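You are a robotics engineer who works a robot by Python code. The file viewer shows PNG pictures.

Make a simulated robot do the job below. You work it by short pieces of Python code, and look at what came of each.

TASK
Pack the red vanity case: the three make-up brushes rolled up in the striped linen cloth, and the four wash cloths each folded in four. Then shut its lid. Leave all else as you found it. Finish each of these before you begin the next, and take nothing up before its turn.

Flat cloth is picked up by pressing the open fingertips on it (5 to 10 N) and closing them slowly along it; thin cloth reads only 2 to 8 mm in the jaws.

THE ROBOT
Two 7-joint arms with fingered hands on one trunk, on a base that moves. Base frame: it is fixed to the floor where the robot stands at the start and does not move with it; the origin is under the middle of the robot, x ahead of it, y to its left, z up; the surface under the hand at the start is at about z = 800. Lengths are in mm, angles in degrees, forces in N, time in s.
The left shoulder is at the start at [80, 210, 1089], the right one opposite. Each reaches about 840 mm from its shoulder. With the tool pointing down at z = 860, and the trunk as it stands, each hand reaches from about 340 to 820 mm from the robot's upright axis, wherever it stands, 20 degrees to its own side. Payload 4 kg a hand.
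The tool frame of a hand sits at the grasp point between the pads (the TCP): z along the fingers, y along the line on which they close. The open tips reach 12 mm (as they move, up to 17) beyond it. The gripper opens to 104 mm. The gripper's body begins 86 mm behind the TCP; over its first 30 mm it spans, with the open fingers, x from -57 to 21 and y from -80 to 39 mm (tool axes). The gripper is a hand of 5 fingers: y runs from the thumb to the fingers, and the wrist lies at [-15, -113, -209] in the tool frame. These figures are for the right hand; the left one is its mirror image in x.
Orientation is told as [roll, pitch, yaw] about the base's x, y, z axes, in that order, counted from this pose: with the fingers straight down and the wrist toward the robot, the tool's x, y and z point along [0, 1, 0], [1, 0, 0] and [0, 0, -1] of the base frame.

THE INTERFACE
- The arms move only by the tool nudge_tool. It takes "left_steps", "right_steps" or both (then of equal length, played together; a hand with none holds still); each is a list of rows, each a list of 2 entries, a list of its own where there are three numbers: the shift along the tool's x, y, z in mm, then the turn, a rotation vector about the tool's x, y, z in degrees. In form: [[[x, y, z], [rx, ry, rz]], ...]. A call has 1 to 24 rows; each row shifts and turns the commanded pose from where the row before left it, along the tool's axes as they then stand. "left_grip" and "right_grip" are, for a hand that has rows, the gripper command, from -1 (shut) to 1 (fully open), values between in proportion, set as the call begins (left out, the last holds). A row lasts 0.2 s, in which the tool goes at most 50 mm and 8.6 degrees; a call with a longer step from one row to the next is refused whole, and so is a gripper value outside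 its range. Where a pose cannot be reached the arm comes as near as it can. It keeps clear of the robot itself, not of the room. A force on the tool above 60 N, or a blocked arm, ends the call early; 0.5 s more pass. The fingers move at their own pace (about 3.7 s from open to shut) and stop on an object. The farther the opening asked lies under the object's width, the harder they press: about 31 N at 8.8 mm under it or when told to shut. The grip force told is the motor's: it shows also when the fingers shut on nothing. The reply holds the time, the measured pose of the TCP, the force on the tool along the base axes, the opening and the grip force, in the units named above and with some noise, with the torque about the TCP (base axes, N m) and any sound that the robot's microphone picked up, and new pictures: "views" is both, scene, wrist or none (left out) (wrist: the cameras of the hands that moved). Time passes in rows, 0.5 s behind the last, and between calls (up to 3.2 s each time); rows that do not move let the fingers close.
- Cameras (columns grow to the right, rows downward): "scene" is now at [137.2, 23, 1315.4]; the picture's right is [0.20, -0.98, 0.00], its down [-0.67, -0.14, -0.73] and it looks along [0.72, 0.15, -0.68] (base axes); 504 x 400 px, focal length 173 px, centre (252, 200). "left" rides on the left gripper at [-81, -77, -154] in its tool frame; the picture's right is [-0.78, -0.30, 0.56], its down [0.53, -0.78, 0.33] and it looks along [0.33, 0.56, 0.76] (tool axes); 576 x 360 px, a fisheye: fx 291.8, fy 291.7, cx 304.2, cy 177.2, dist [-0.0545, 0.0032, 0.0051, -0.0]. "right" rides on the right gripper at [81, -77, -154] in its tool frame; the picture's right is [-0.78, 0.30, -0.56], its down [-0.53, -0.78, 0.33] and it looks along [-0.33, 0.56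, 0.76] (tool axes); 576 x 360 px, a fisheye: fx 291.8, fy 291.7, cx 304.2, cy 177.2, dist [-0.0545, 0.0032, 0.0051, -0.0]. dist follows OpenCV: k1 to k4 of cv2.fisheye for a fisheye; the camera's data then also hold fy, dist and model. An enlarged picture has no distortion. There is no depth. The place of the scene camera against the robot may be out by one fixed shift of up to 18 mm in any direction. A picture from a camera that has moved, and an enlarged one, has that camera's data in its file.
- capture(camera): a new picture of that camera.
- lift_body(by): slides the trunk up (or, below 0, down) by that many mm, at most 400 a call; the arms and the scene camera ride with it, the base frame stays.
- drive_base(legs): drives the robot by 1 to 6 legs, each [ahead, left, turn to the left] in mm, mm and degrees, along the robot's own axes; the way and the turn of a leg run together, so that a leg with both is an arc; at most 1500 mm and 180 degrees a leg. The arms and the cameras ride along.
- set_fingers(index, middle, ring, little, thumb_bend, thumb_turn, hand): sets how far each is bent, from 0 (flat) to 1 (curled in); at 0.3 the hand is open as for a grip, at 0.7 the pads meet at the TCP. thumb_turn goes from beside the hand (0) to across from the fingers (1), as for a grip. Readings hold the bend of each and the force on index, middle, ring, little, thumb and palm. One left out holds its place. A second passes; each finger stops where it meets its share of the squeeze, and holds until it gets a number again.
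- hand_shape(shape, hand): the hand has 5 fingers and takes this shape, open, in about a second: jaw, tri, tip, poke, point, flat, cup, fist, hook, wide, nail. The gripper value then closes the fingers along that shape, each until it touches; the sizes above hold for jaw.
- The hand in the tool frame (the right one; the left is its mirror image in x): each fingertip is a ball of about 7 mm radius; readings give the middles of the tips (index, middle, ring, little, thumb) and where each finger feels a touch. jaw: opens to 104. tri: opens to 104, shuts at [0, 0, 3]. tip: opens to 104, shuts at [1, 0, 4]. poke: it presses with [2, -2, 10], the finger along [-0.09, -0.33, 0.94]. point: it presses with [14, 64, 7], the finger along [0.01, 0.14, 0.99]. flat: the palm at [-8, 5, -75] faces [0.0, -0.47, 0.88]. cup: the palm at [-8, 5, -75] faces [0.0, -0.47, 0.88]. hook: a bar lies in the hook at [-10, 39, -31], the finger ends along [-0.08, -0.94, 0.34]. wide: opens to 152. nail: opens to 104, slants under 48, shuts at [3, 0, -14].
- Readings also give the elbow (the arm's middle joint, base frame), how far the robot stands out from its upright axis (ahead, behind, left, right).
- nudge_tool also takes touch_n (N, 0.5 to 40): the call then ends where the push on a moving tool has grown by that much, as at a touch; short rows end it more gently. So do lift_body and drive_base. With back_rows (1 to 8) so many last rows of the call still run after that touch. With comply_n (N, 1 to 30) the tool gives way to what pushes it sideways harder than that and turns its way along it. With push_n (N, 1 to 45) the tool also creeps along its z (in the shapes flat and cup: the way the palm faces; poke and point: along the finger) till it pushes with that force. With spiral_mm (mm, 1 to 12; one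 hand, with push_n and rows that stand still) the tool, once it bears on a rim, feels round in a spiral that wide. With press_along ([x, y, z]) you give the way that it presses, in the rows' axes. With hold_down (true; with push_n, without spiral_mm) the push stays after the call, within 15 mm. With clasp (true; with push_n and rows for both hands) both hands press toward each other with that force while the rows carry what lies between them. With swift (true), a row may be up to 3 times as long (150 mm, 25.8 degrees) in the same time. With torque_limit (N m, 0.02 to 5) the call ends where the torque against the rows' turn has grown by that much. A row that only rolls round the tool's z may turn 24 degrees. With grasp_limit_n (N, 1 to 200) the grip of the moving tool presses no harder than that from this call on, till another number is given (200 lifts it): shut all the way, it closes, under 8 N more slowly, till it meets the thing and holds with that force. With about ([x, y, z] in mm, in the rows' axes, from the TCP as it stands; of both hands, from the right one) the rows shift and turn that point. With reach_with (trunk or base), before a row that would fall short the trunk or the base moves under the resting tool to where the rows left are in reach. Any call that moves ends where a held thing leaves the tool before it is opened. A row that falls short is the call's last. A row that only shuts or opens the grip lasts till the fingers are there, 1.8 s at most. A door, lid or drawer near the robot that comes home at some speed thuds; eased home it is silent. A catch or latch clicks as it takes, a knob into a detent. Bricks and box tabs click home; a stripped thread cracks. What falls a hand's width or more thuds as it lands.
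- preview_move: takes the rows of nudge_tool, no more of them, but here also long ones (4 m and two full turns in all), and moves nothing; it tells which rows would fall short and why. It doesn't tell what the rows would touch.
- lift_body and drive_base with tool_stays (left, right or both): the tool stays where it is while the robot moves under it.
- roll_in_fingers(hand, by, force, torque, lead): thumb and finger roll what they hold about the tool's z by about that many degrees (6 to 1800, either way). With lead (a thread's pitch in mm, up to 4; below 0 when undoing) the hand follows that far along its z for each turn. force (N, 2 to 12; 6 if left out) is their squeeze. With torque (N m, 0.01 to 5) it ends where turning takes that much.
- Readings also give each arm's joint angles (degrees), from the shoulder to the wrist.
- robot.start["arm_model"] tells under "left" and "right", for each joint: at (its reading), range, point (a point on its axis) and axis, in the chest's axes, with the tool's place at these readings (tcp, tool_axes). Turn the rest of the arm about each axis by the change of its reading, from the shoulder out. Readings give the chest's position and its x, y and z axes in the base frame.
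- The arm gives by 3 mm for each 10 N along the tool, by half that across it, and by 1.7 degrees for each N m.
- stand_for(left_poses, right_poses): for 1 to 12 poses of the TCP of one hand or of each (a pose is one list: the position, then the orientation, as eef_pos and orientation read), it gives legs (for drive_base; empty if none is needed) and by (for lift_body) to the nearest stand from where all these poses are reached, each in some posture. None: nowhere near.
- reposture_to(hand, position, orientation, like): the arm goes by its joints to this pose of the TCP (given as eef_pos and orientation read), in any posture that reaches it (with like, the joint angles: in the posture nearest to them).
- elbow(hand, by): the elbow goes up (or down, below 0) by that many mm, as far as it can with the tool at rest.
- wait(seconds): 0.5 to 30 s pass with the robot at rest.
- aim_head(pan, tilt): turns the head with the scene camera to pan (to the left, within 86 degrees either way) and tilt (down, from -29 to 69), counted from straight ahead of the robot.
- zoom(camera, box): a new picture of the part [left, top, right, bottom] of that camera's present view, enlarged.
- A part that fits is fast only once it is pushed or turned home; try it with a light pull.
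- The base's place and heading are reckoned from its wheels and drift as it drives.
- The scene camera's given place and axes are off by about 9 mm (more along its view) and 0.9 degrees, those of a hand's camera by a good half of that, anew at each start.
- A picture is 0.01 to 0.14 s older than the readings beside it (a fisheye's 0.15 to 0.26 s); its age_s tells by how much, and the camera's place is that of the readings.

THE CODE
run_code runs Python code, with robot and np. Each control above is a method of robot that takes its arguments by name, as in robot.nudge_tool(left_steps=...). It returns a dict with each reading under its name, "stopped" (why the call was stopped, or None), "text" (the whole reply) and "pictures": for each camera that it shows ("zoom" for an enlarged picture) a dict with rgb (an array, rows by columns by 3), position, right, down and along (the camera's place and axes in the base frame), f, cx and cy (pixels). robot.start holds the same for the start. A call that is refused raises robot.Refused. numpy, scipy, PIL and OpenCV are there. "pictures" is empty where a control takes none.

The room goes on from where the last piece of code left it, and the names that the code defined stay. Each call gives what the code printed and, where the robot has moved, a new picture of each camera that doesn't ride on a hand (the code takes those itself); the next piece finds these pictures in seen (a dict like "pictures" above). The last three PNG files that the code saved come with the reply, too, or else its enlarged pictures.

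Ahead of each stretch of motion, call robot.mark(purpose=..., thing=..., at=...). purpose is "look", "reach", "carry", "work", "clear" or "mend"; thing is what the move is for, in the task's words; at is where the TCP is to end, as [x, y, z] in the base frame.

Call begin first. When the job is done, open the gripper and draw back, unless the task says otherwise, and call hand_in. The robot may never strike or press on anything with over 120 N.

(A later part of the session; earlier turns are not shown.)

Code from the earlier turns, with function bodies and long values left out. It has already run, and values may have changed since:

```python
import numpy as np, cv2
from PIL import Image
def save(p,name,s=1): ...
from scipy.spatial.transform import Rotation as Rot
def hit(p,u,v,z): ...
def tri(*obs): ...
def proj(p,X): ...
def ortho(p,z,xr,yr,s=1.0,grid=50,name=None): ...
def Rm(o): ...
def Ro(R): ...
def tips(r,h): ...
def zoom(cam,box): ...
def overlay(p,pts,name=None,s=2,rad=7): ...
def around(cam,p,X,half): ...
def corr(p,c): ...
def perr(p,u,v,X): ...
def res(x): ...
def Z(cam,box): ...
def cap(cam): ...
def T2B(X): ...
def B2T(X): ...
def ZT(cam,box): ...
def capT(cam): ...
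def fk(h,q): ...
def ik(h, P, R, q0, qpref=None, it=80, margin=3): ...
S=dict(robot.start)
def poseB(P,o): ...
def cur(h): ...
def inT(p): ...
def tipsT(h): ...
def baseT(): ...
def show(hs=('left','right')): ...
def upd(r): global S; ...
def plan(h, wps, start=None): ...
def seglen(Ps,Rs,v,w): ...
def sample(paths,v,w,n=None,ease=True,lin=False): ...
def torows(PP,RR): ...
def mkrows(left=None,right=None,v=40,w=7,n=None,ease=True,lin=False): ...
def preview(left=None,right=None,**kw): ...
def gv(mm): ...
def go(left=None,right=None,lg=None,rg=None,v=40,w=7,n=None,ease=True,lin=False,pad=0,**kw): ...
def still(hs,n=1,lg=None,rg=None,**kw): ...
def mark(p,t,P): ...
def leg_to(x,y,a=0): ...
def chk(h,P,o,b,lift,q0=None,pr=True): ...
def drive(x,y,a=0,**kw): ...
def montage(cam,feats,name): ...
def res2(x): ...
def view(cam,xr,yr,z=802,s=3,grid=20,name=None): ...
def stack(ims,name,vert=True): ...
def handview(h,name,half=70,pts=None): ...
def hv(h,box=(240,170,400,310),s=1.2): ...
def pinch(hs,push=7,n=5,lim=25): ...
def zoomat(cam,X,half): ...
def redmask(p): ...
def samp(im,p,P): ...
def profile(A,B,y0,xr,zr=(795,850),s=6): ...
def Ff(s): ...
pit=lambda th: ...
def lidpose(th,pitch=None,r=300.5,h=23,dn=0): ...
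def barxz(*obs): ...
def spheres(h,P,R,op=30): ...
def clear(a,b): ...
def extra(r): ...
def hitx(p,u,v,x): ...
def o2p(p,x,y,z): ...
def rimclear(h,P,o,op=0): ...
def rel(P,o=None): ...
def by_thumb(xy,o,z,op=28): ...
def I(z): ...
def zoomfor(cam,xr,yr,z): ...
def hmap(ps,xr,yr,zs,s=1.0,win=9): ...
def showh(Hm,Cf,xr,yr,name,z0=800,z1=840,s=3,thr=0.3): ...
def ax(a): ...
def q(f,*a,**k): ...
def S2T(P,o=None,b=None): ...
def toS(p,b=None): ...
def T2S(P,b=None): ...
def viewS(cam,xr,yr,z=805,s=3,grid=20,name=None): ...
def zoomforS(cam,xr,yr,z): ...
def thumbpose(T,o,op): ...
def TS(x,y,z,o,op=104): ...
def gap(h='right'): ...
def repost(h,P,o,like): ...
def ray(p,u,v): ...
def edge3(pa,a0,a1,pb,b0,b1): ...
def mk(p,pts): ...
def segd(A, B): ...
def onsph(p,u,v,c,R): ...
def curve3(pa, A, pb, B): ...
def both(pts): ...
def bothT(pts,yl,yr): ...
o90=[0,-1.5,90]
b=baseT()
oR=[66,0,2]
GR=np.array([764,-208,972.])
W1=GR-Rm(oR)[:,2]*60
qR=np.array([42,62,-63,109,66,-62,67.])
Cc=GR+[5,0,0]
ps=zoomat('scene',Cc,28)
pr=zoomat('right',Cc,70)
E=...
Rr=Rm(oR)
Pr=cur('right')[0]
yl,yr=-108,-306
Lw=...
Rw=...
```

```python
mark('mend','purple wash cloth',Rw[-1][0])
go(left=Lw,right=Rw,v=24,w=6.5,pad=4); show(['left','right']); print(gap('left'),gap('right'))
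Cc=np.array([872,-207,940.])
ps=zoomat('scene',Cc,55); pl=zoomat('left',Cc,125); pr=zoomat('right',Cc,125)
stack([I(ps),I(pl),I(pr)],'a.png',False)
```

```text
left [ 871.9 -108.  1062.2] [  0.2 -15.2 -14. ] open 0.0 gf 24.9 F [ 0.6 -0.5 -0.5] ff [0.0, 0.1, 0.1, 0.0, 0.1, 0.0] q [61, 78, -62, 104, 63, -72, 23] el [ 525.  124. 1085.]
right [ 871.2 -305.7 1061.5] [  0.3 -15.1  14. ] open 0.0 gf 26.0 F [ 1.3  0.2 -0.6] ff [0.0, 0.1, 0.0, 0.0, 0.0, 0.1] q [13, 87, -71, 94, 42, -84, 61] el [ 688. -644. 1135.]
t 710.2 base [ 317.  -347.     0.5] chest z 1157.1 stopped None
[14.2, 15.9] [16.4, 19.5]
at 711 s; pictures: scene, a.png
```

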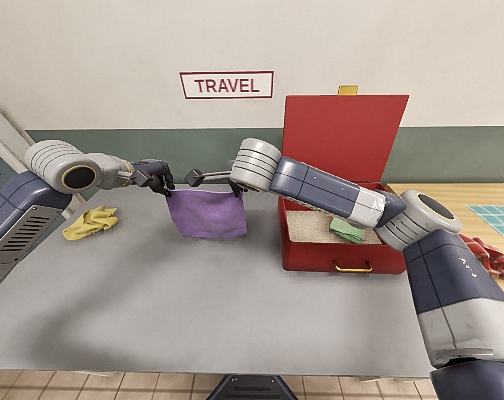

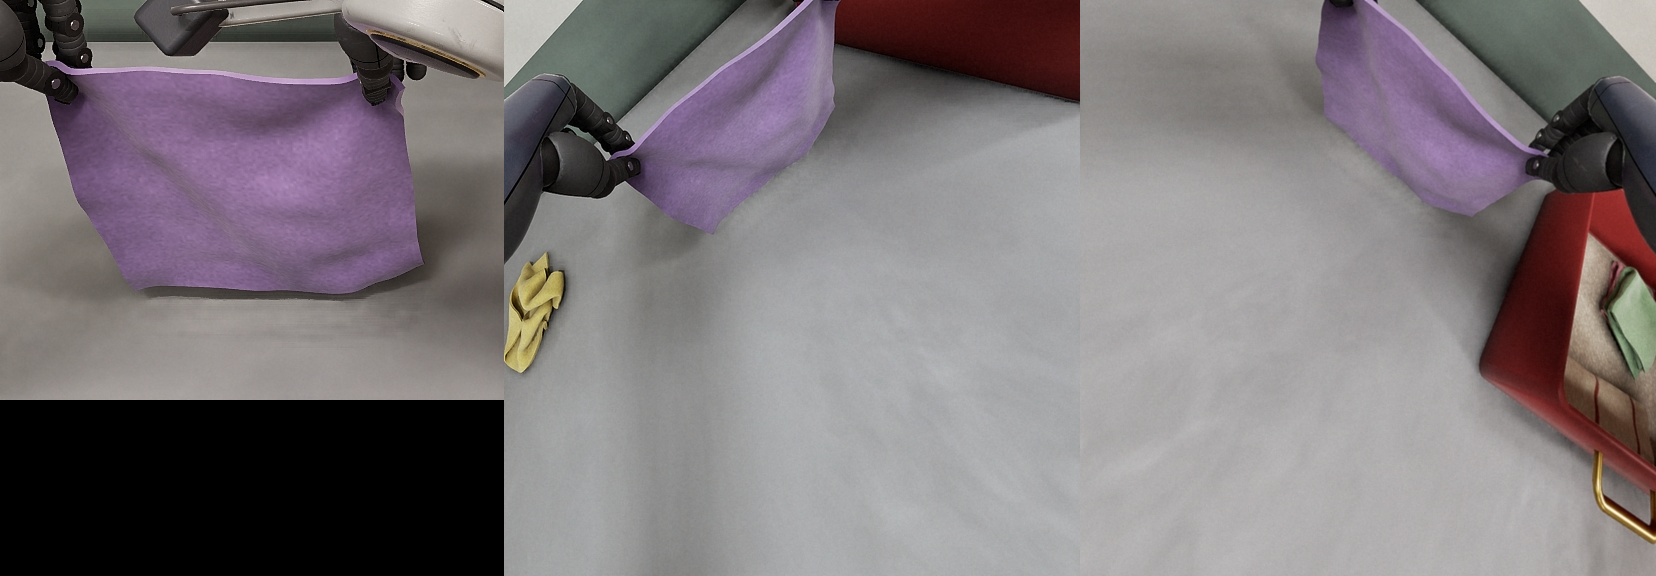

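```python
print(tri((ps,135,290),(pl,208,234),(pr,244,120)),tri((ps,423,264),(pl,331,107),(pr,392,215)))
yl,yr=-104,-308
P1=[(880,1056,-15),(870,1039,-15),(846,1026,-15),(813,1004,-15),(773,963,-15),(748,927,-15)]
P2=[(785,905,-10),(825,865,-2),(848,825,4)]
L1,R1=bothT(P1,yl,yr); L2,R2=bothT(P2,yl,yr)
print(q(preview,L1+L2,R1+R2).split('\n')[0])
qR=np.array([13,87,-71,94,42,-84,61.])
for P,o in (R1+R2)[3:]:
    qR,_,_,W=chk('right',P,o,b,68,qR); print('    ',round(segd(W[3],W[5])),rimclear('right',P+[4,5,0],o,24))
```

```text
(array([864.6, -90.6, 843.1]), [3.9, 6.1, 5.3]) (array([ 888. , -330. ,  848.1]), [0.3, 1.1, 1.1])
every row is in reach
r [ 813. -308. 1004.] [  0 -15  14] OK [ 12  70 -70 107  26 -93  61] el [ 666. -634. 1049.] wr [ 655. -362. 1177.]
     130 {'front': 138, 'back': 239, 'left': 119, 'right': 482}
r [ 773. -308.  963.] [  0 -15  14] OK [ 13  62 -76 114  18 -96  66] el [ 649. -635. 1015.] wr [ 615. -362. 1136.]
     126 {'front': 110, 'back': 264, 'left': 107, 'right': 477}
r [ 748. -308.  927.] [  0 -15  14] OK [ 15  56 -83 117  10 -95  69] el [ 631. -638.  987.] wr [ 590. -362. 1100.]
     135 {'front': 101, 'back': 281, 'left': 102, 'right': 474}
r [ 785. -308.  905.] [  0 -10  14] OK [ 15  56 -79 107  16 -89  63] el [ 630. -640.  988.] wr [ 642. -358. 1091.]
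     136 {'front': 92, 'back': 244, 'left': 93, 'right': 461}
r [ 825. -308.  865.] [ 0 -2 14] OK [ 13  57 -76  93  24 -82  56] el [ 635. -632.  990.] wr [ 709. -352. 1070.]
     113 {'front': 89, 'back': 204, 'left': 88, 'right': 452}
r [ 848. -308.  825.] [ 0  4 14] OK [ 10  57 -74  81  29 -77  51] el [ 638. -619.  989.] wr [ 753. -346. 1042.]
     80 {'front': 75, 'back': 181, 'left': 77, 'right': 450}
at 713 s; pictures: scene
```

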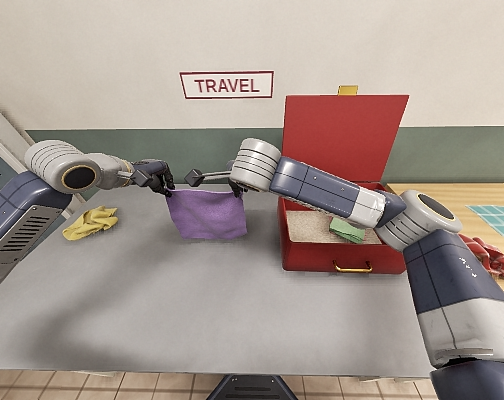

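```python
P1=[(872,1046,-15),(860,1028,-15),(836,1014,-15),(803,992,-15),(763,951,-15),(738,916,-15)]
L1,R1=bothT(P1,yl,yr)
print(q(preview,L1,R1).split('\n')[0])
mark('work','purple wash cloth',[838,yr,825])
go(left=L1,right=R1,v=18,pad=1); show(['left','right']); print(gap('left'),gap('right'))
Cc=np.array([810,-205,830.])
stack([I(zoomat('scene',Cc,55)),I(capT('left')),I(capT('right'))],'a.png',False)
view('scene',(700,900),(-370,-50),805,3,20,'b.png')
stack([I(zoomat('right',cur('left')[0],35)),I(zoomat('left',cur('right')[0],35))],'c.png',False)
```

```text
every row is in reach
left [ 738.2 -104.5  917.2] [ -0.1 -14.9 -13.9] open 0.0 gf 25.0 F [ 2.7 -1.4  1.6] ff [0.0, 0.0, 0.1, 0.0, 0.0, 0.0] q [98, 50, -93, 130, 45, -62, 13] el [346.  86. 965.]
right [ 737.8 -308.5  915.6] [ -0.1 -14.9  13.7] open 0.0 gf 25.4 F [0.5 0.7 1.6] ff [0.0, 0.0, 0.1, 0.1, 0.1, 0.0] q [14, 69, -94, 118, 17, -93, 85] el [ 667. -647. 1051.]
t 716.3 base [ 317.1 -347.     0.5] chest z 1156.8 stopped None
[14.2, 15.7] [16.4, 19.5]
at 716 s; pictures: scene, a.png, b.png, c.png
```

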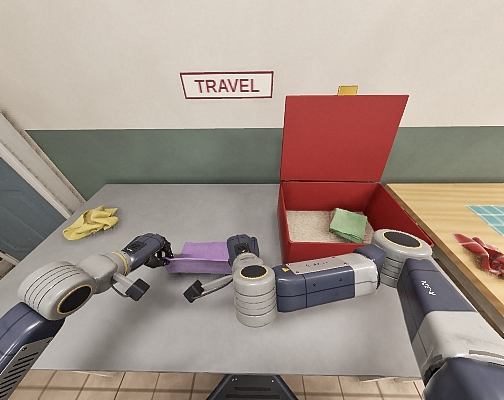

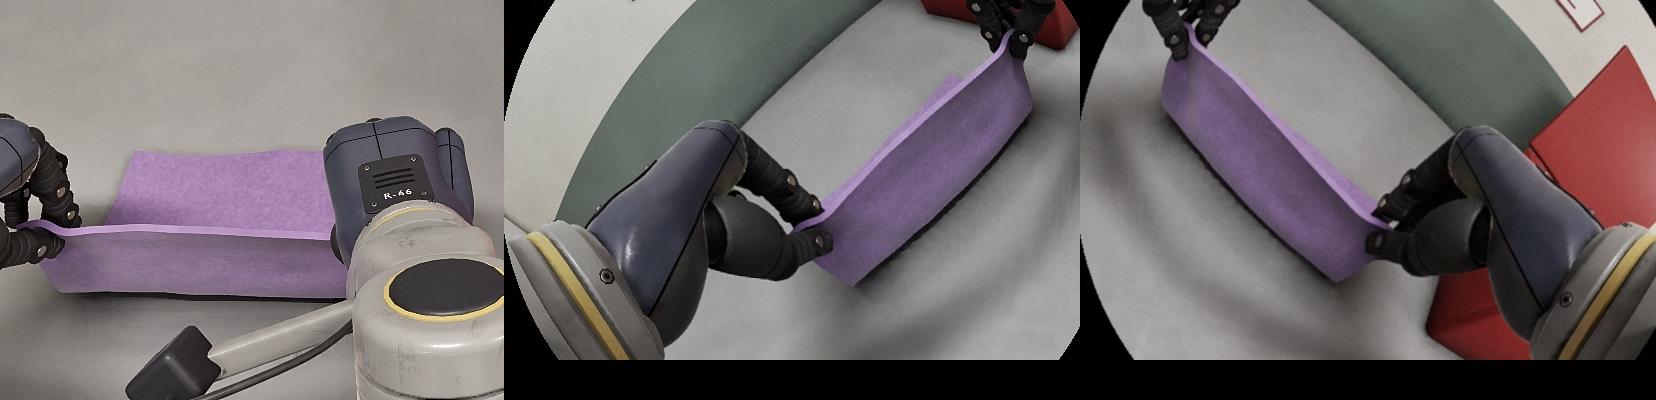

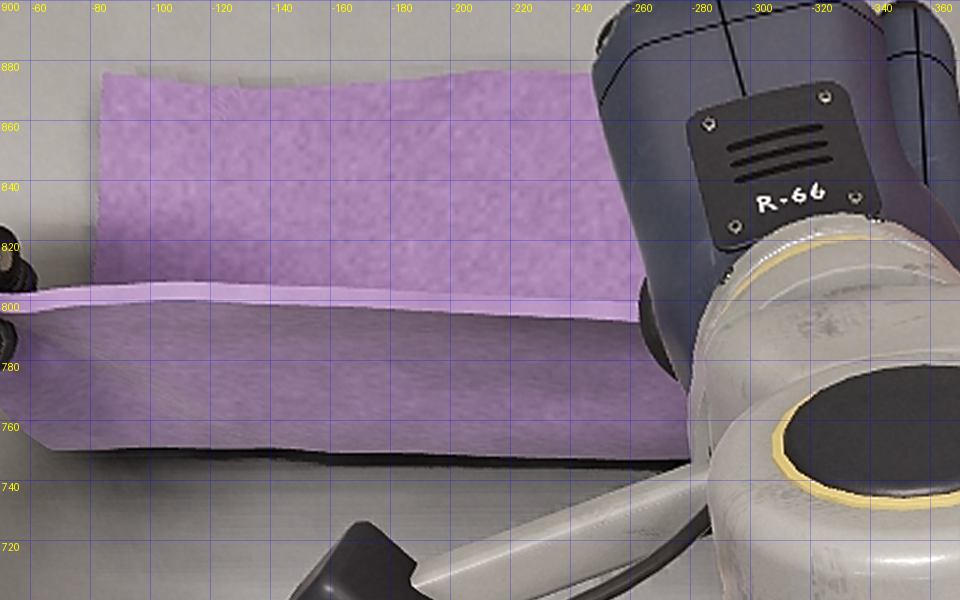

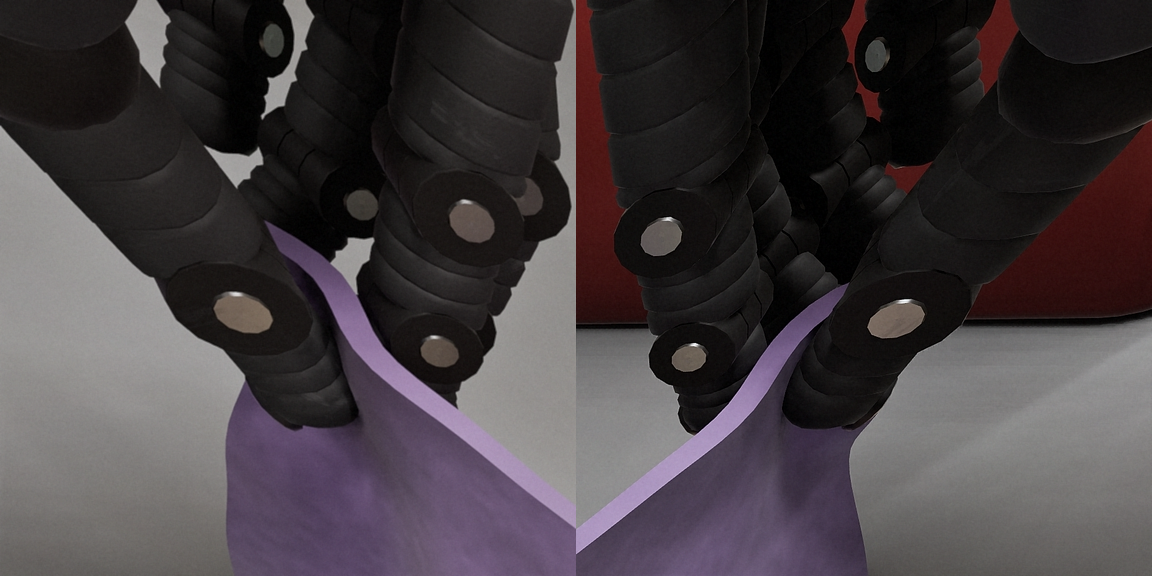

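```python
pl=capT('left'); Xr=hit(pl,451,75,804); print(Xr)
pz=zoomat('left',Xr,20); save(pz,'a.png')
```

```text
[ 872.8 -333.9  804. ]
at 716 s; pictures: a.png
```

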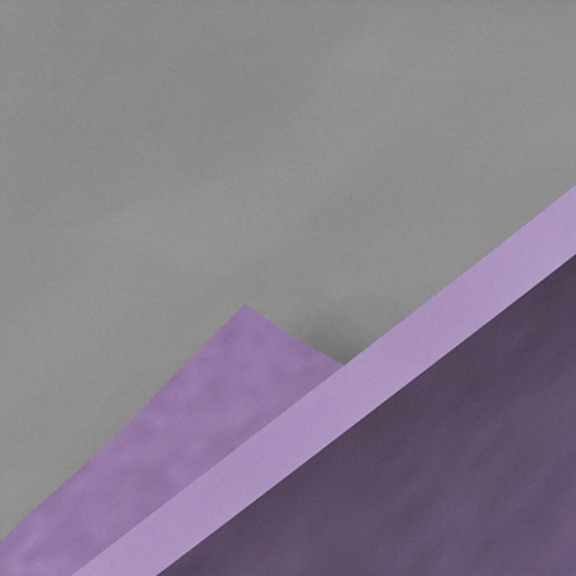

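```python
print(hit(pz,245,305,804))
L2=[(np.array([780,-104,900.]),[0,-10,-14]),(np.array([823,-104,864.]),[0,-2,-14]),(np.array([846,-104,825.]),[0,4,-14])]
R2=[(np.array([782,-308,900.]),[0,-10,14]),(np.array([826,-308,864.]),[0,-2,14]),(np.array([850,-308,825.]),[0,4,14])]
go(left=L2,right=R2,v=18); show(['left','right'])
mark('clear','purple wash cloth',[860,-290,945])
still(['left','right'],n=1,lg=24,rg=24)
Lw=[(np.array([854,-102,850.]),[0,4,-14]),(np.array([865,-50,920.]),[0,-3,-14]),(np.array([870,20,980.]),[0,-8,-14])]
Rw=[(np.array([858,-308,850.]),[0,4,14]),(np.array([865,-305,910.]),[0,0,40]),(np.array([865,-285,955.]),[0,-1.5,78])]
print([rimclear('right',P+[4,5,0],o,46) for P,o in Rw])
go(left=Lw,right=Rw,rg=46,lg=30,v=30,w=7); show(['left','right'])
view('scene',(710,930),(-380,-40),812,3.3,20,'a.png')
a2=zoomat('left',np.array([850,-100,812.]),50); a3=zoomat('right',np.array([850,-315,812.]),55)
stack([I(a2),I(a3)],'b.png',False)
```

```text
[ 878.9 -334.2  804. ]
left [ 845.8 -103.6  824.7] [ -0.1   3.9 -13.9] open 0.0 gf 25.1 F [ 1.  -1.1  0.7] ff [0.1, 0.1, 0.0, 0.0, 0.0, 0.1] q [61, 57, -83, 94, 48, -66, 16] el [500.  90. 990.]
right [ 850.3 -307.1  826.1] [ 0.1  4.  14.2] open 0.0 gf 24.8 F [-0.8  0.2 -0.2] ff [0.1, 0.0, 0.0, 0.0, 0.0, 0.1] q [12, 68, -88, 81, 40, -70, 61] el [ 669. -634. 1045.]
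t 718.9 base [ 317.1 -347.     0.5] chest z 1156.3 stopped None
[{'front': 91, 'back': 169, 'left': 90, 'right': 454}, {'front': 110, 'back': 180, 'left': 98, 'right': 426}, {'front': 132, 'back': 211, 'left': 105, 'right': 428}]
left [870.3  20.5 980.1] [ -0.2  -8.1 -14.3] open 29.7 gf 0.1 F [-1.3 -2.6 -1.4] ff [0.0, 0.0, 0.0, 0.0, 0.1, 0.0] q [71, 70, -64, 90, 72, -69, -5] el [ 470.  130. 1045.]
right [ 864.2 -284.4  955.2] [ 0.1 -1.4 78. ] open 45.3 gf 0.0 F [ 0.1 -1.8 -0.4] ff [0.1, 0.2, 0.0, 0.0, 0.0, 0.1] q [13, 79, -71, 67, 90, -68, -29] el [ 682. -641. 1092.]
t 723.0 base [ 317.1 -347.     0.5] chest z 1157.2 stopped None
at 723 s; pictures: scene, a.png, b.png
```

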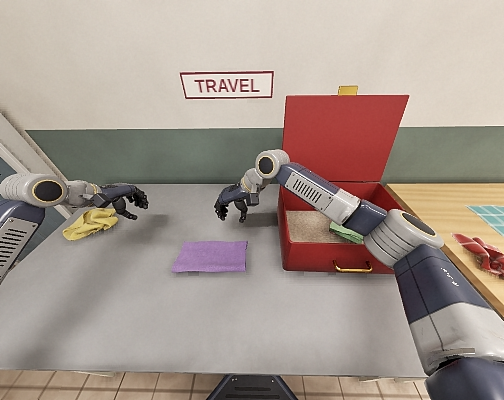

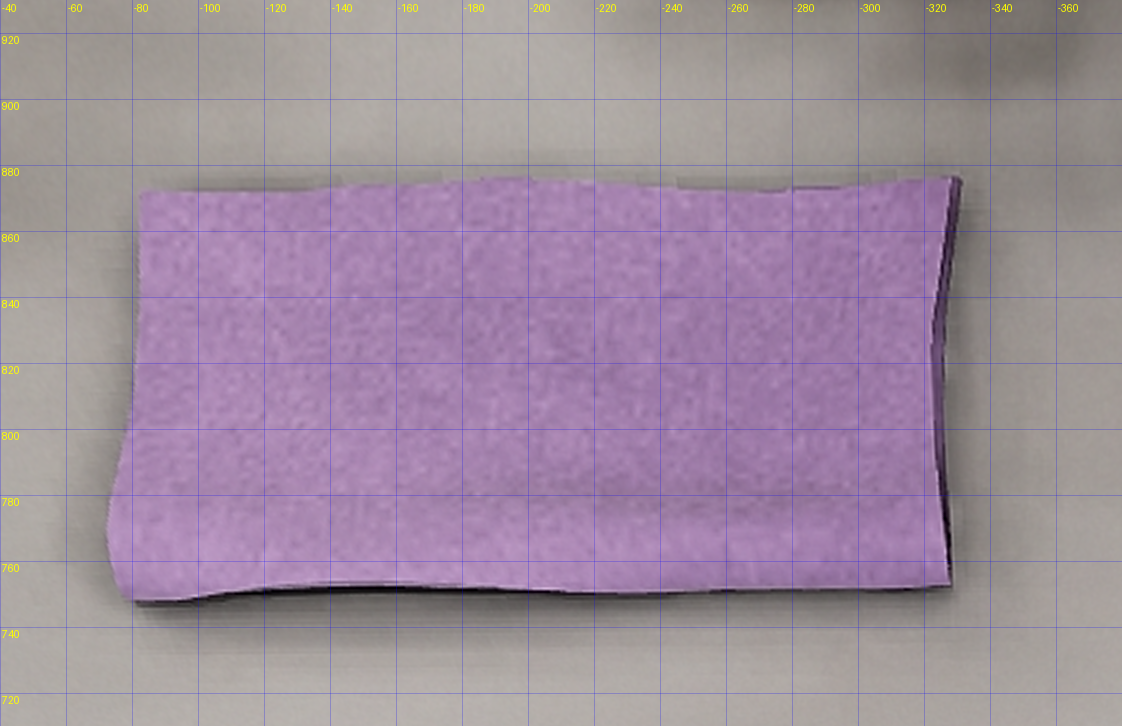

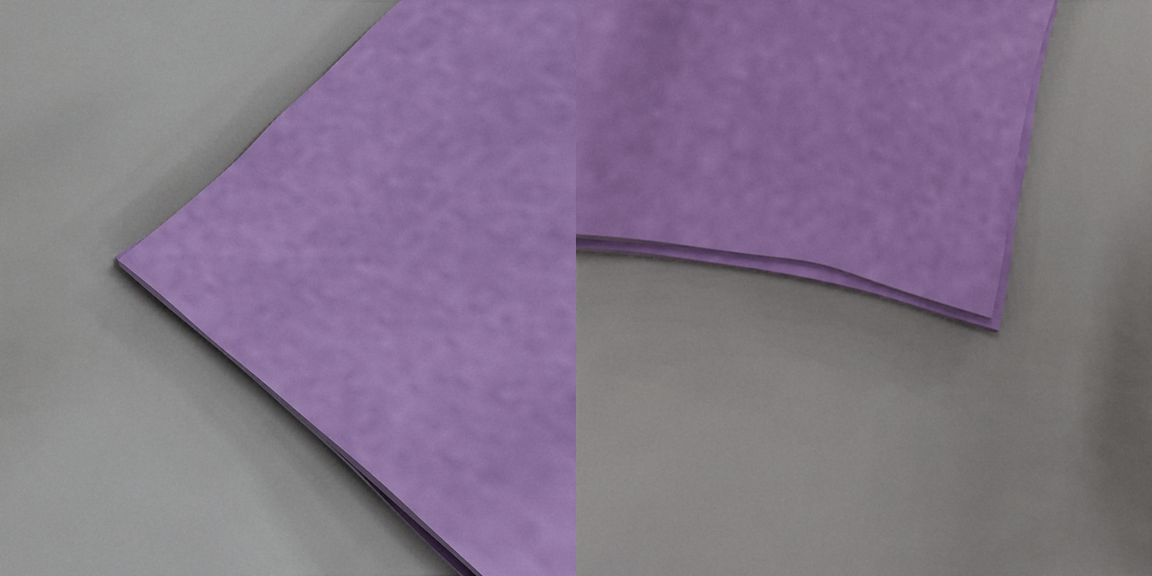

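```python
def chk2(h,P,o,q0):
    b=baseT(); Rb=Rot.from_euler('z',b[2],degrees=True).as_matrix(); zc=S['chest position'][2]
    Pc=Rb.T@(np.array(P,float)-[b[0],b[1],zc])-[3,0,0]; qq,ep,er,pts=ik(h,Pc,Rb.T@Rm(o),q0,q0); W=pts@Rb.T+[b[0],b[1],zc]
    print(qq.round(),'el',W[3].round(),'wr',W[5].round(),'rim',round(segd(W[3],W[5])),round(ep)); return qq
qR=np.array(S['right_joint angles'],float)
Rw=[(np.array([825,-225,885.]),o90),(np.array([811,-206,845.]),o90),(np.array([811,-206,822.]),o90)]
for P,o in Rw+[(np.array([811,-206,817.]),o90)]: qR=chk2('right',P,o,qR)
```

```text
[  4.  72. -74.  62.  90. -64. -40.] el [ 677. -596. 1058.] wr [ 837. -344. 1091.] rim 110 0
[  2.  68. -76.  61.  88. -59. -40.] el [ 671. -584. 1039.] wr [ 823. -325. 1051.] rim 84 0
[  2.  65. -77.  59.  87. -57. -42.] el [ 667. -582. 1029.] wr [ 823. -325. 1028.] rim 67 0
[  1.  65. -77.  58.  87. -57. -43.] el [ 666. -581. 1027.] wr [ 823. -325. 1023.] rim 64 0
at 723 s; pictures: none, as the robot has not moved
```

```python
mark('reach','purple wash cloth',Rw[-1][0])
go(right=Rw,v=24,w=7); show(['right'])
pinch(['right']); print(gap('right'))
Cc=np.array([811,-206,815.])
stack([I(zoomat('scene',Cc,45)),I(zoomat('right',Cc,110)),I(zoomat('left',Cc,70))],'a.png',False)
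```

```text
right [ 811.3 -205.6  821.3] [-0.2 -1.4 90.1] open 45.3 gf 0.1 F [-0.4 -2.6 -1.3] ff [0.0, 0.0, 0.1, 0.1, 0.1, 0.1] q [1, 66, -77, 60, 87, -57, -42] el [ 672. -584. 1030.]
t 725.3 base [ 317.1 -347.     0.5] chest z 1157.0 stopped None
right [ 811.3 -204.5  817.1] [-0.4 -1.6 90.1] open 0.0 gf 25.0 F [ 0.2 -2.4  8.2] ff [0.0, 0.0, 0.0, 0.1, 0.1, 0.0] q [1, 65, -77, 59, 87, -57, -42] el [ 670. -582. 1027.]
t 729.3 base [ 317.1 -347.     0.5] chest z 1157.0 stopped None
[19.3, 20.5]
at 729 s; pictures: scene, a.png
```

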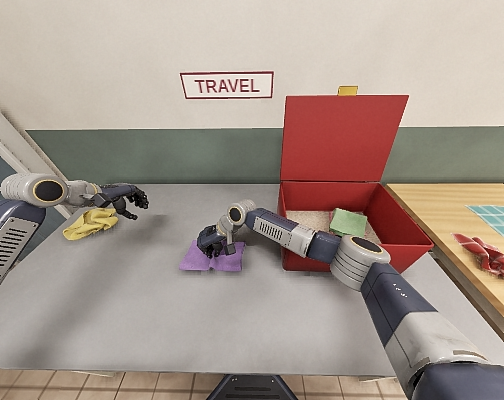

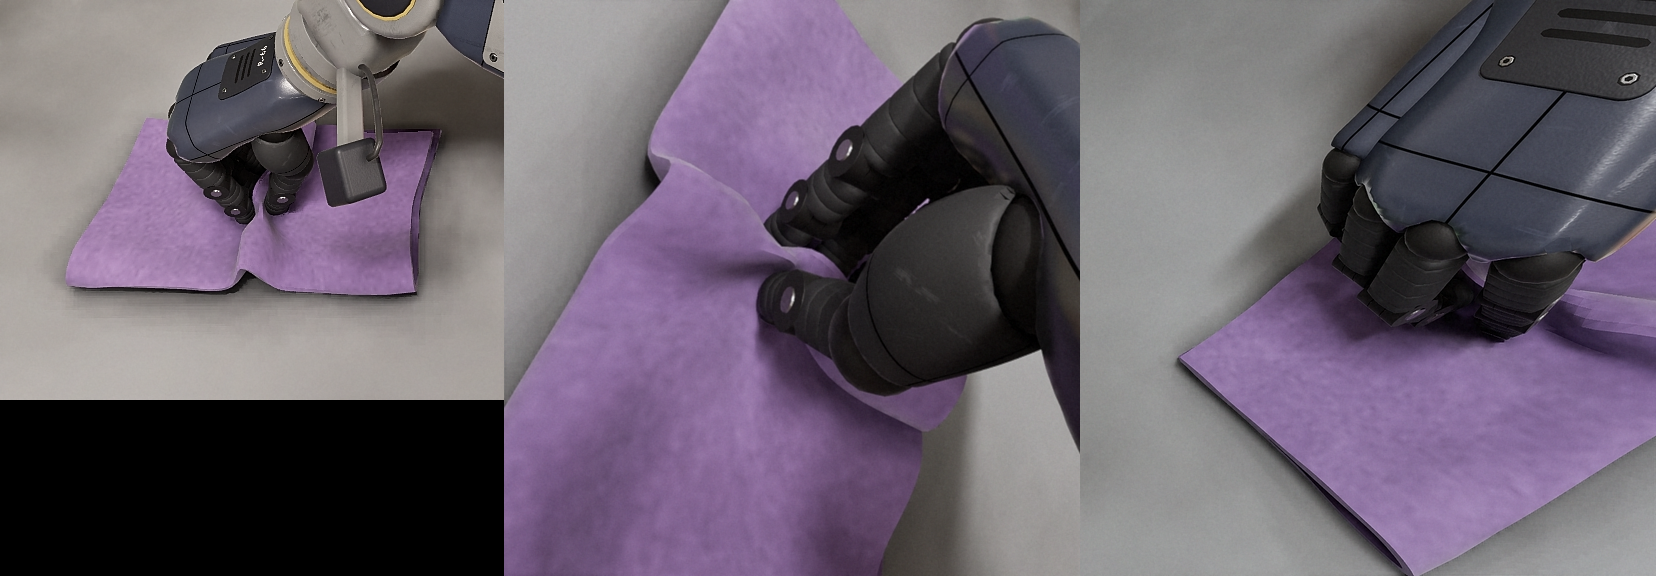

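```python
Y=-556
carry=[(np.array([811,-208,900.]),o90),(np.array([815,-260,1020.]),[0,-3,75]),(np.array([830,-390,1108.]),[0,-4,38]),(np.array([846,-520,1105.]),[0,0,8]),(np.array([850,Y,1050.]),[0,6,0]),(np.array([850,Y,975.]),[0,14,0])]
lay=[(np.array([857,Y,955.]),[0,16,0]),(np.array([874,Y,937.]),[0,17,0]),(np.array([899,Y,923.]),[0,16,0]),(np.array([931,Y,909.]),[0,13,0]),(np.array([963,Y,885.]),[0,9,0]),(np.array([986,Y,856.]),[0,6,0]),(np.array([997,Y,832.]),[0,3,0])]
print(q(preview,None,carry).split('\n')[0]); print(q(preview,None,[carry[-1]]+lay).split('\n')[0])
print([min(rimclear('right',P+[6,5,0],o,5).values()) for P,o in carry[3:]+lay])
mark('carry','purple wash cloth',lay[-1][0])
go(right=carry,v=32,w=7,grasp_limit_n=20); show(['right']); print(gap('right'))
Cc=np.array([850,Y,915.])
stack([I(zoomat('scene',Cc,45)),I(zoomat('right',Cc,110))],'a.png',False)
```

```text
every row is in reach
every row is in reach
[137, 105, 63, 63, 75, 74, 63, 35, 16, 1]
right [ 849.7 -557.   970.6] [-0.1 14.1 -0.1] open 0.0 gf 20.3 F [ 0.9 -0.8 -1.4] ff [0.0, 0.1, 0.0, 0.0, 0.1, 0.0] q [47, 87, -77, 91, 71, -86, 43] el [ 593. -789. 1135.]
t 734.2 base [ 317.1 -347.     0.5] chest z 1157.2 stopped None
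[18.2, 19.1]
at 735 s; pictures: scene, a.png
```

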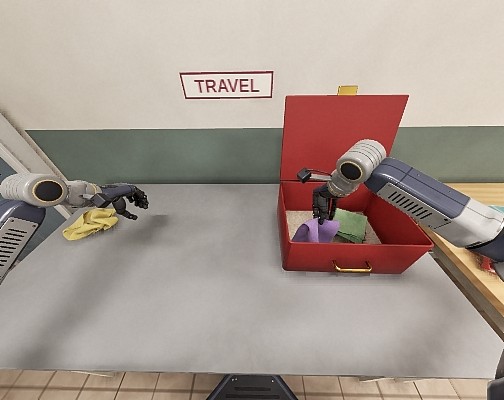

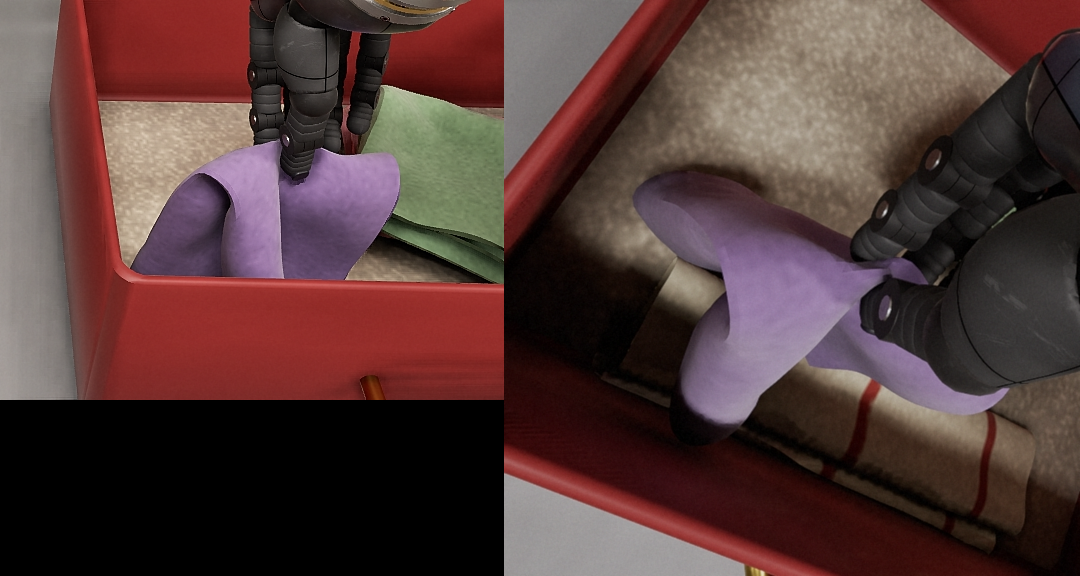

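```python
lay[-1]=(np.array([996,Y,832.]),[0,3,0])
go(right=lay,v=15,w=7); show(['right']); print(gap('right'))
Cc=np.array([945,Y,825.])
stack([I(zoomat('scene',Cc,32)),I(zoomat('right',Cc,130))],'a.png',False)
```

```text
right [ 995.6 -556.2  833.5] [ 0.1  3.  -0. ] open 0.0 gf 20.2 F [ 0.9 -2.7  2.4] ff [0.0, 0.1, 0.0, 0.1, 0.1, 0.1] q [32, 74, -87, 59, 56, -55, 34] el [ 635. -726. 1073.]
t 738.3 base [ 317.  -347.     0.5] chest z 1156.8 stopped None
[17.6, 19.3]
at 738 s; pictures: scene, a.png
```

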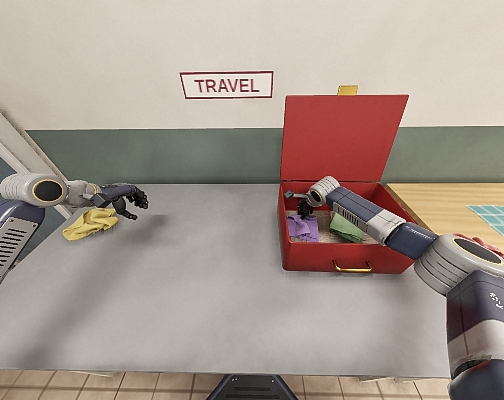

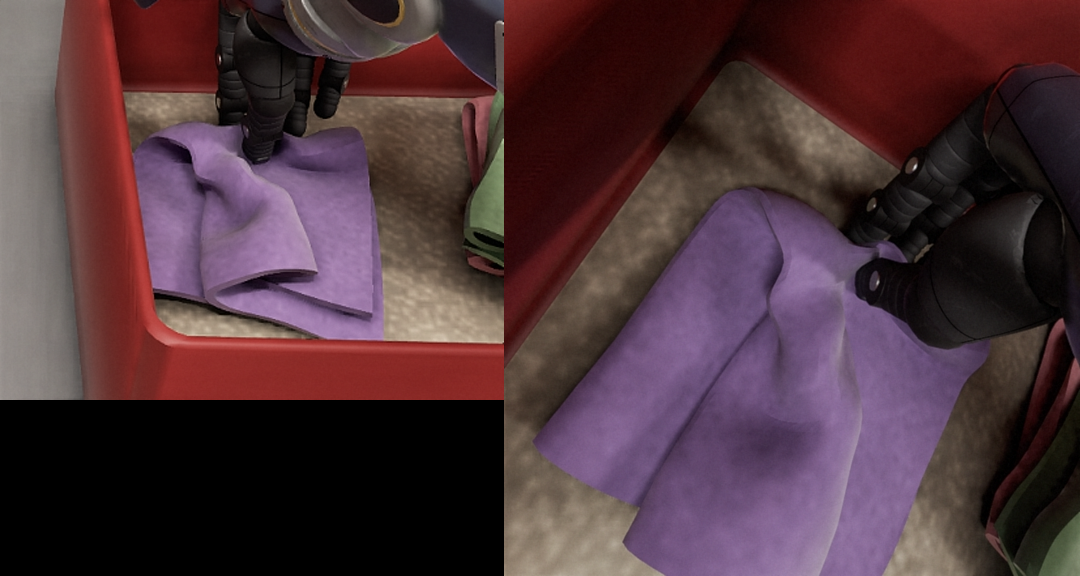

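```python
mark('clear','purple wash cloth',[940,-570,960])
go(right=[(np.array([991,Y,833.]),[0,0,0])],rg=26,n=3,ease=False,pad=4); show(['right'])
go(right=[(np.array([990,Y,880.]),[0,0,0]),(np.array([955,Y-10,955.]),[0,-2,20])],v=24,w=7,pad=2); show(['right'])
Cc=np.array([940,Y,825.])
a1=zoomat('scene',Cc,28); a2=zoomat('right',Cc,95)
stack([I(a1).resize((756,600),Image.LANCZOS),I(a2)],'a.png',False)
view('right',(820,1060),(-680,-460),822,3.2,20,'b.png')
```

```text
right [ 991.5 -555.5  831.7] [-0.1  0.   0. ] open 28.1 gf 0.1 F [-0.9 -0.4  0.8] ff [0.0, 0.0, 0.1, 0.0, 0.1, 0.1] q [34, 73, -88, 63, 51, -53, 38] el [ 627. -735. 1067.]
t 740.2 base [ 317.  -347.     0.5] chest z 1156.7 stopped None
right [ 955.  -566.5  955. ] [-0.  -2.  19.9] open 26.2 gf 0.1 F [ 1.2 -1.1 -0.5] ff [0.0, 0.0, 0.1, 0.1, 0.0, 0.1] q [45, 82, -79, 76, 73, -60, 11] el [ 596. -783. 1112.]
t 742.1 base [ 317.1 -347.     0.5] chest z 1156.1 stopped None
at 742 s; pictures: scene, a.png, b.png
```

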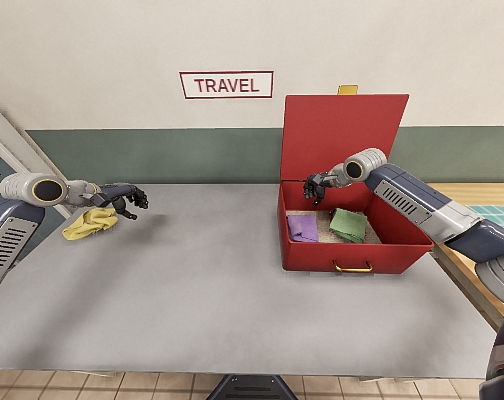

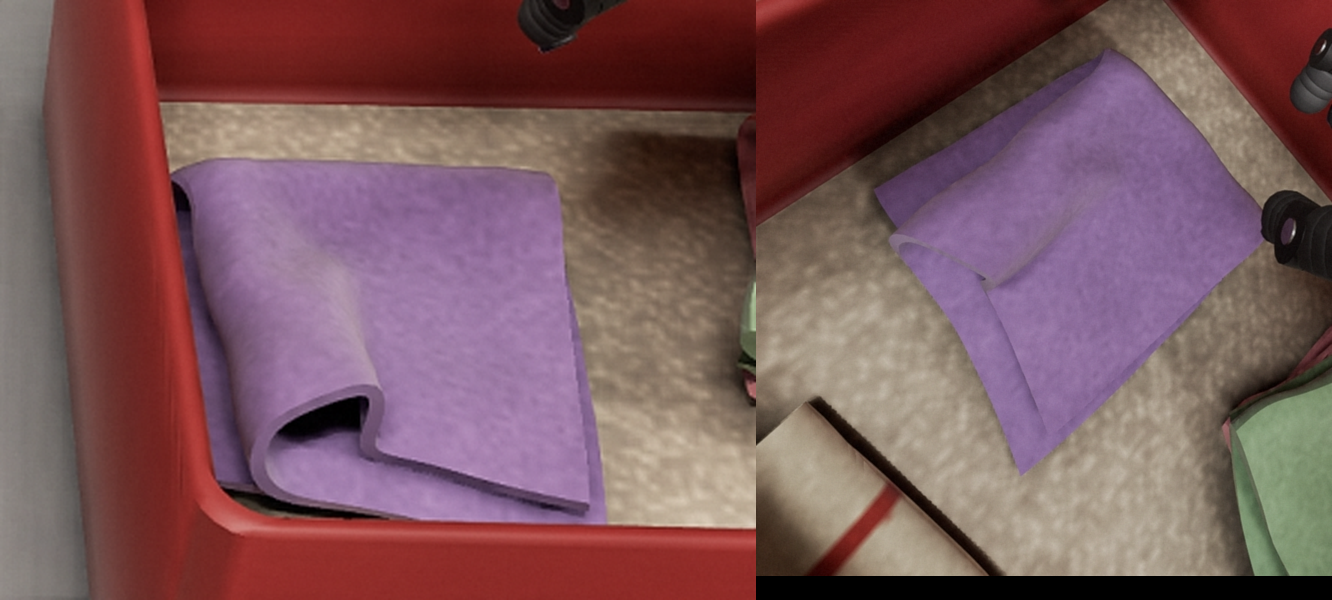

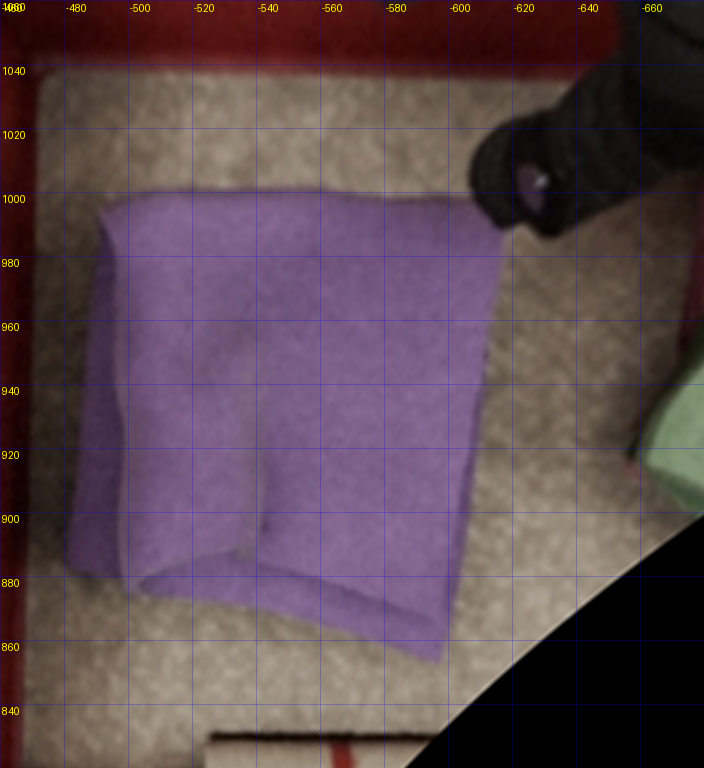

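```python
Rw=[(np.array([915,-560,1020.]),[0,-6,15]),(np.array([840,-520,1060.]),[0,-8,10])]
mark('reach','yellow wash cloth',[950,300,830])
go(right=Rw,v=30,w=7,rg=36)
drive(325,-140,0); show(['left','right'])
Cc=np.array([985,350,820.])
a1=zoomat('scene',Cc,36); a2=zoomat('left',Cc,100)
stack([I(a1).resize((882,700),Image.LANCZOS),I(a2).resize((700,700),Image.LANCZOS)],'a.png',False)
```

```text
left [880.  224.2 979.6] [ -0.2  -8.  -14.6] open 29.7 gf 0.0 F [ 0.8 -1.8 -0.4] ff [0.0, 0.0, 0.1, 0.0, 0.0, 0.1] q [71, 70, -64, 90, 72, -69, -5] el [ 480.  335. 1045.]
right [ 846.8 -316.2 1060.1] [-0.2 -7.7  9.9] open 34.5 gf 0.1 F [-1.4 -0.1  0.4] ff [0.1, 0.0, 0.1, 0.1, 0.0, 0.0] q [54, 93, -71, 109, 67, -75, 46] el [ 568. -607. 1169.]
t 746.1 base [ 324.6 -145.8    0. ] chest z 1157.7 stopped None
at 746 s; pictures: scene, a.png
```

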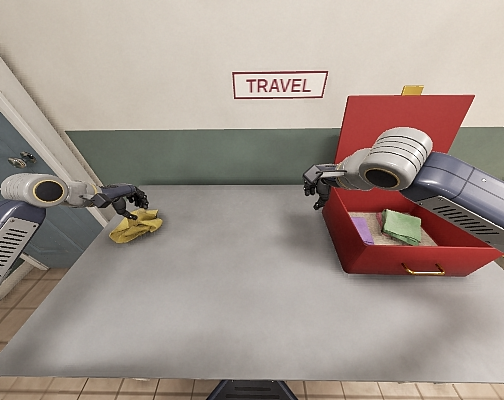

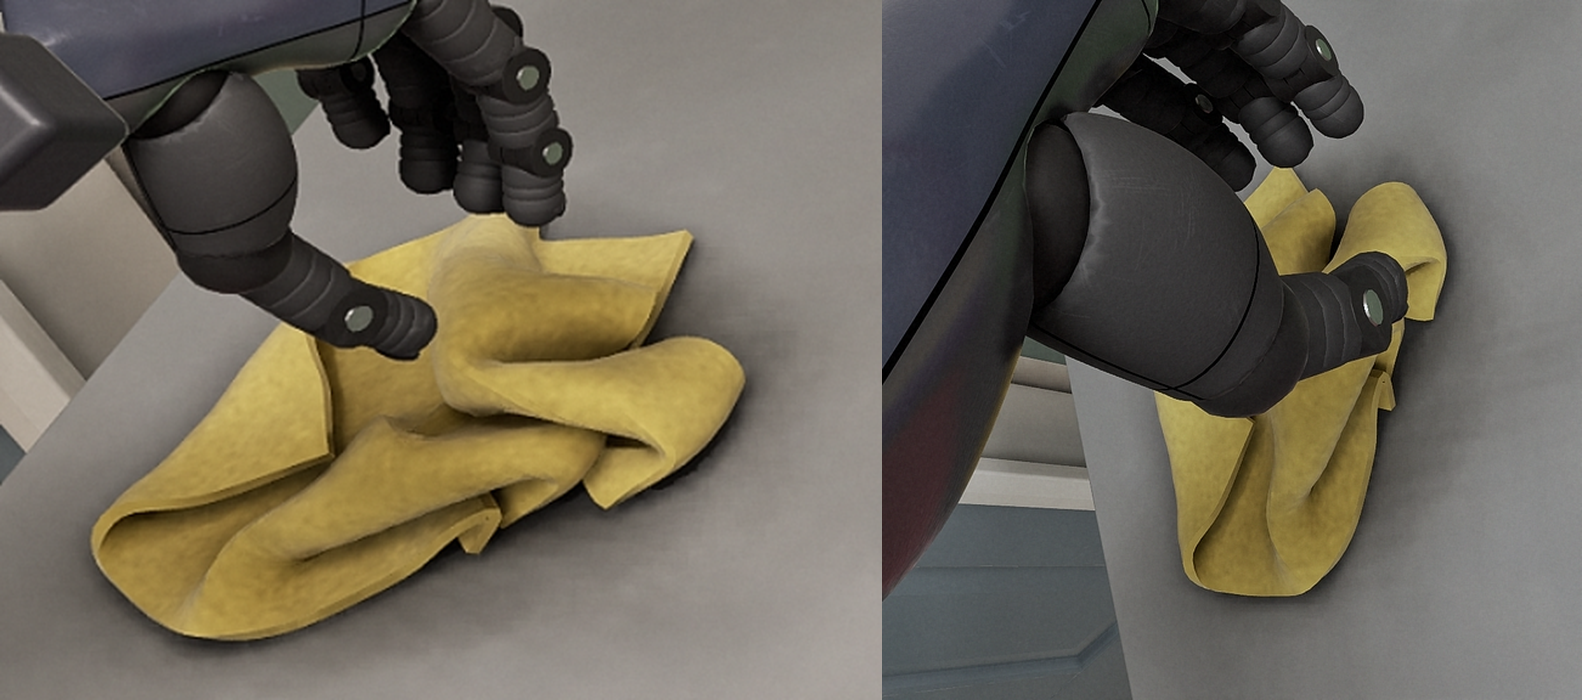

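```python
X=tri((a1,332/1.75,455/1.75),(a2,371/1.215,418/1.215)); print(X)
ps=zoomat('scene',X[0],15); pl=zoomat('left',X[0],38); pr=zoomat('right',X[0],22)
stack([I(ps).resize((756,600),Image.LANCZOS),I(pl),I(pr)],'a.png',False)
```

```text
(array([959.1, 387.4, 799.2]), [0.1, 0.1])
at 746 s; pictures: a.png
```

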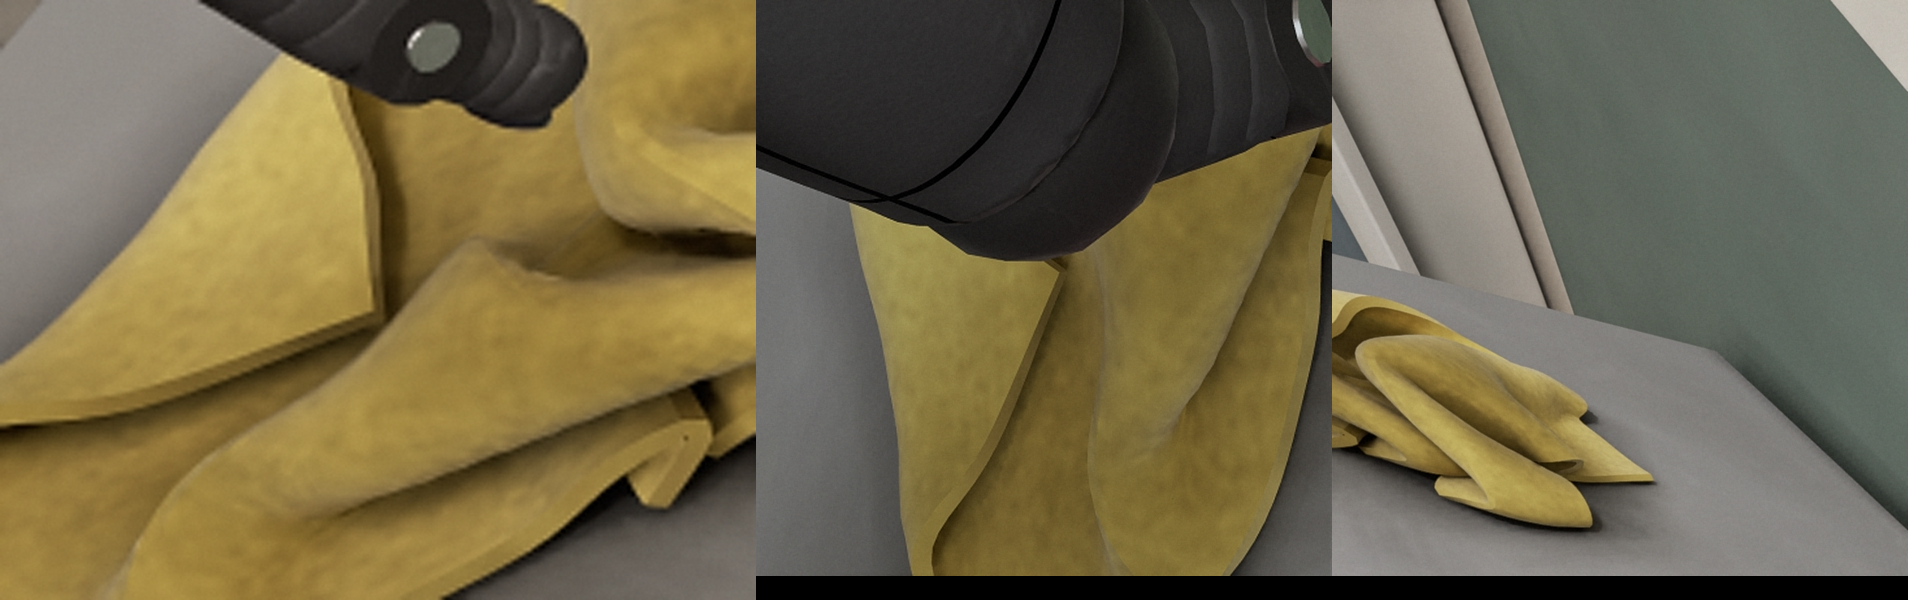

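```python
Lw=[(np.array([950,325,925.]),[0,-5,0])]
print(q(preview,Lw,None).split('\n')[0])
go(left=Lw,v=28,w=7); show(['left'])
Cc=np.array([955,290,815.])
ps=zoomat('scene',Cc,17); pl=zoomat('left',Cc,70); pr=zoomat('right',Cc,16)
stack([I(ps).resize((756,600),Image.LANCZOS),I(pl),I(pr)],'a.png',False)
view('left',(860,1110),(220,470),812,3.2,20,'b.png')
```

```text
every row is in reach
left [950.1 324.3 925.8] [-0.1 -5.  -0. ] open 29.7 gf 0.1 F [-0.5 -1.2 -0.5] ff [0.0, 0.0, 0.1, 0.1, 0.1, 0.0] q [61, 71, -64, 62, 66, -60, -8] el [ 526.  322. 1053.]
t 747.7 base [ 324.5 -145.6   -0.1] chest z 1158.0 stopped None
at 748 s; pictures: scene, a.png, b.png
```

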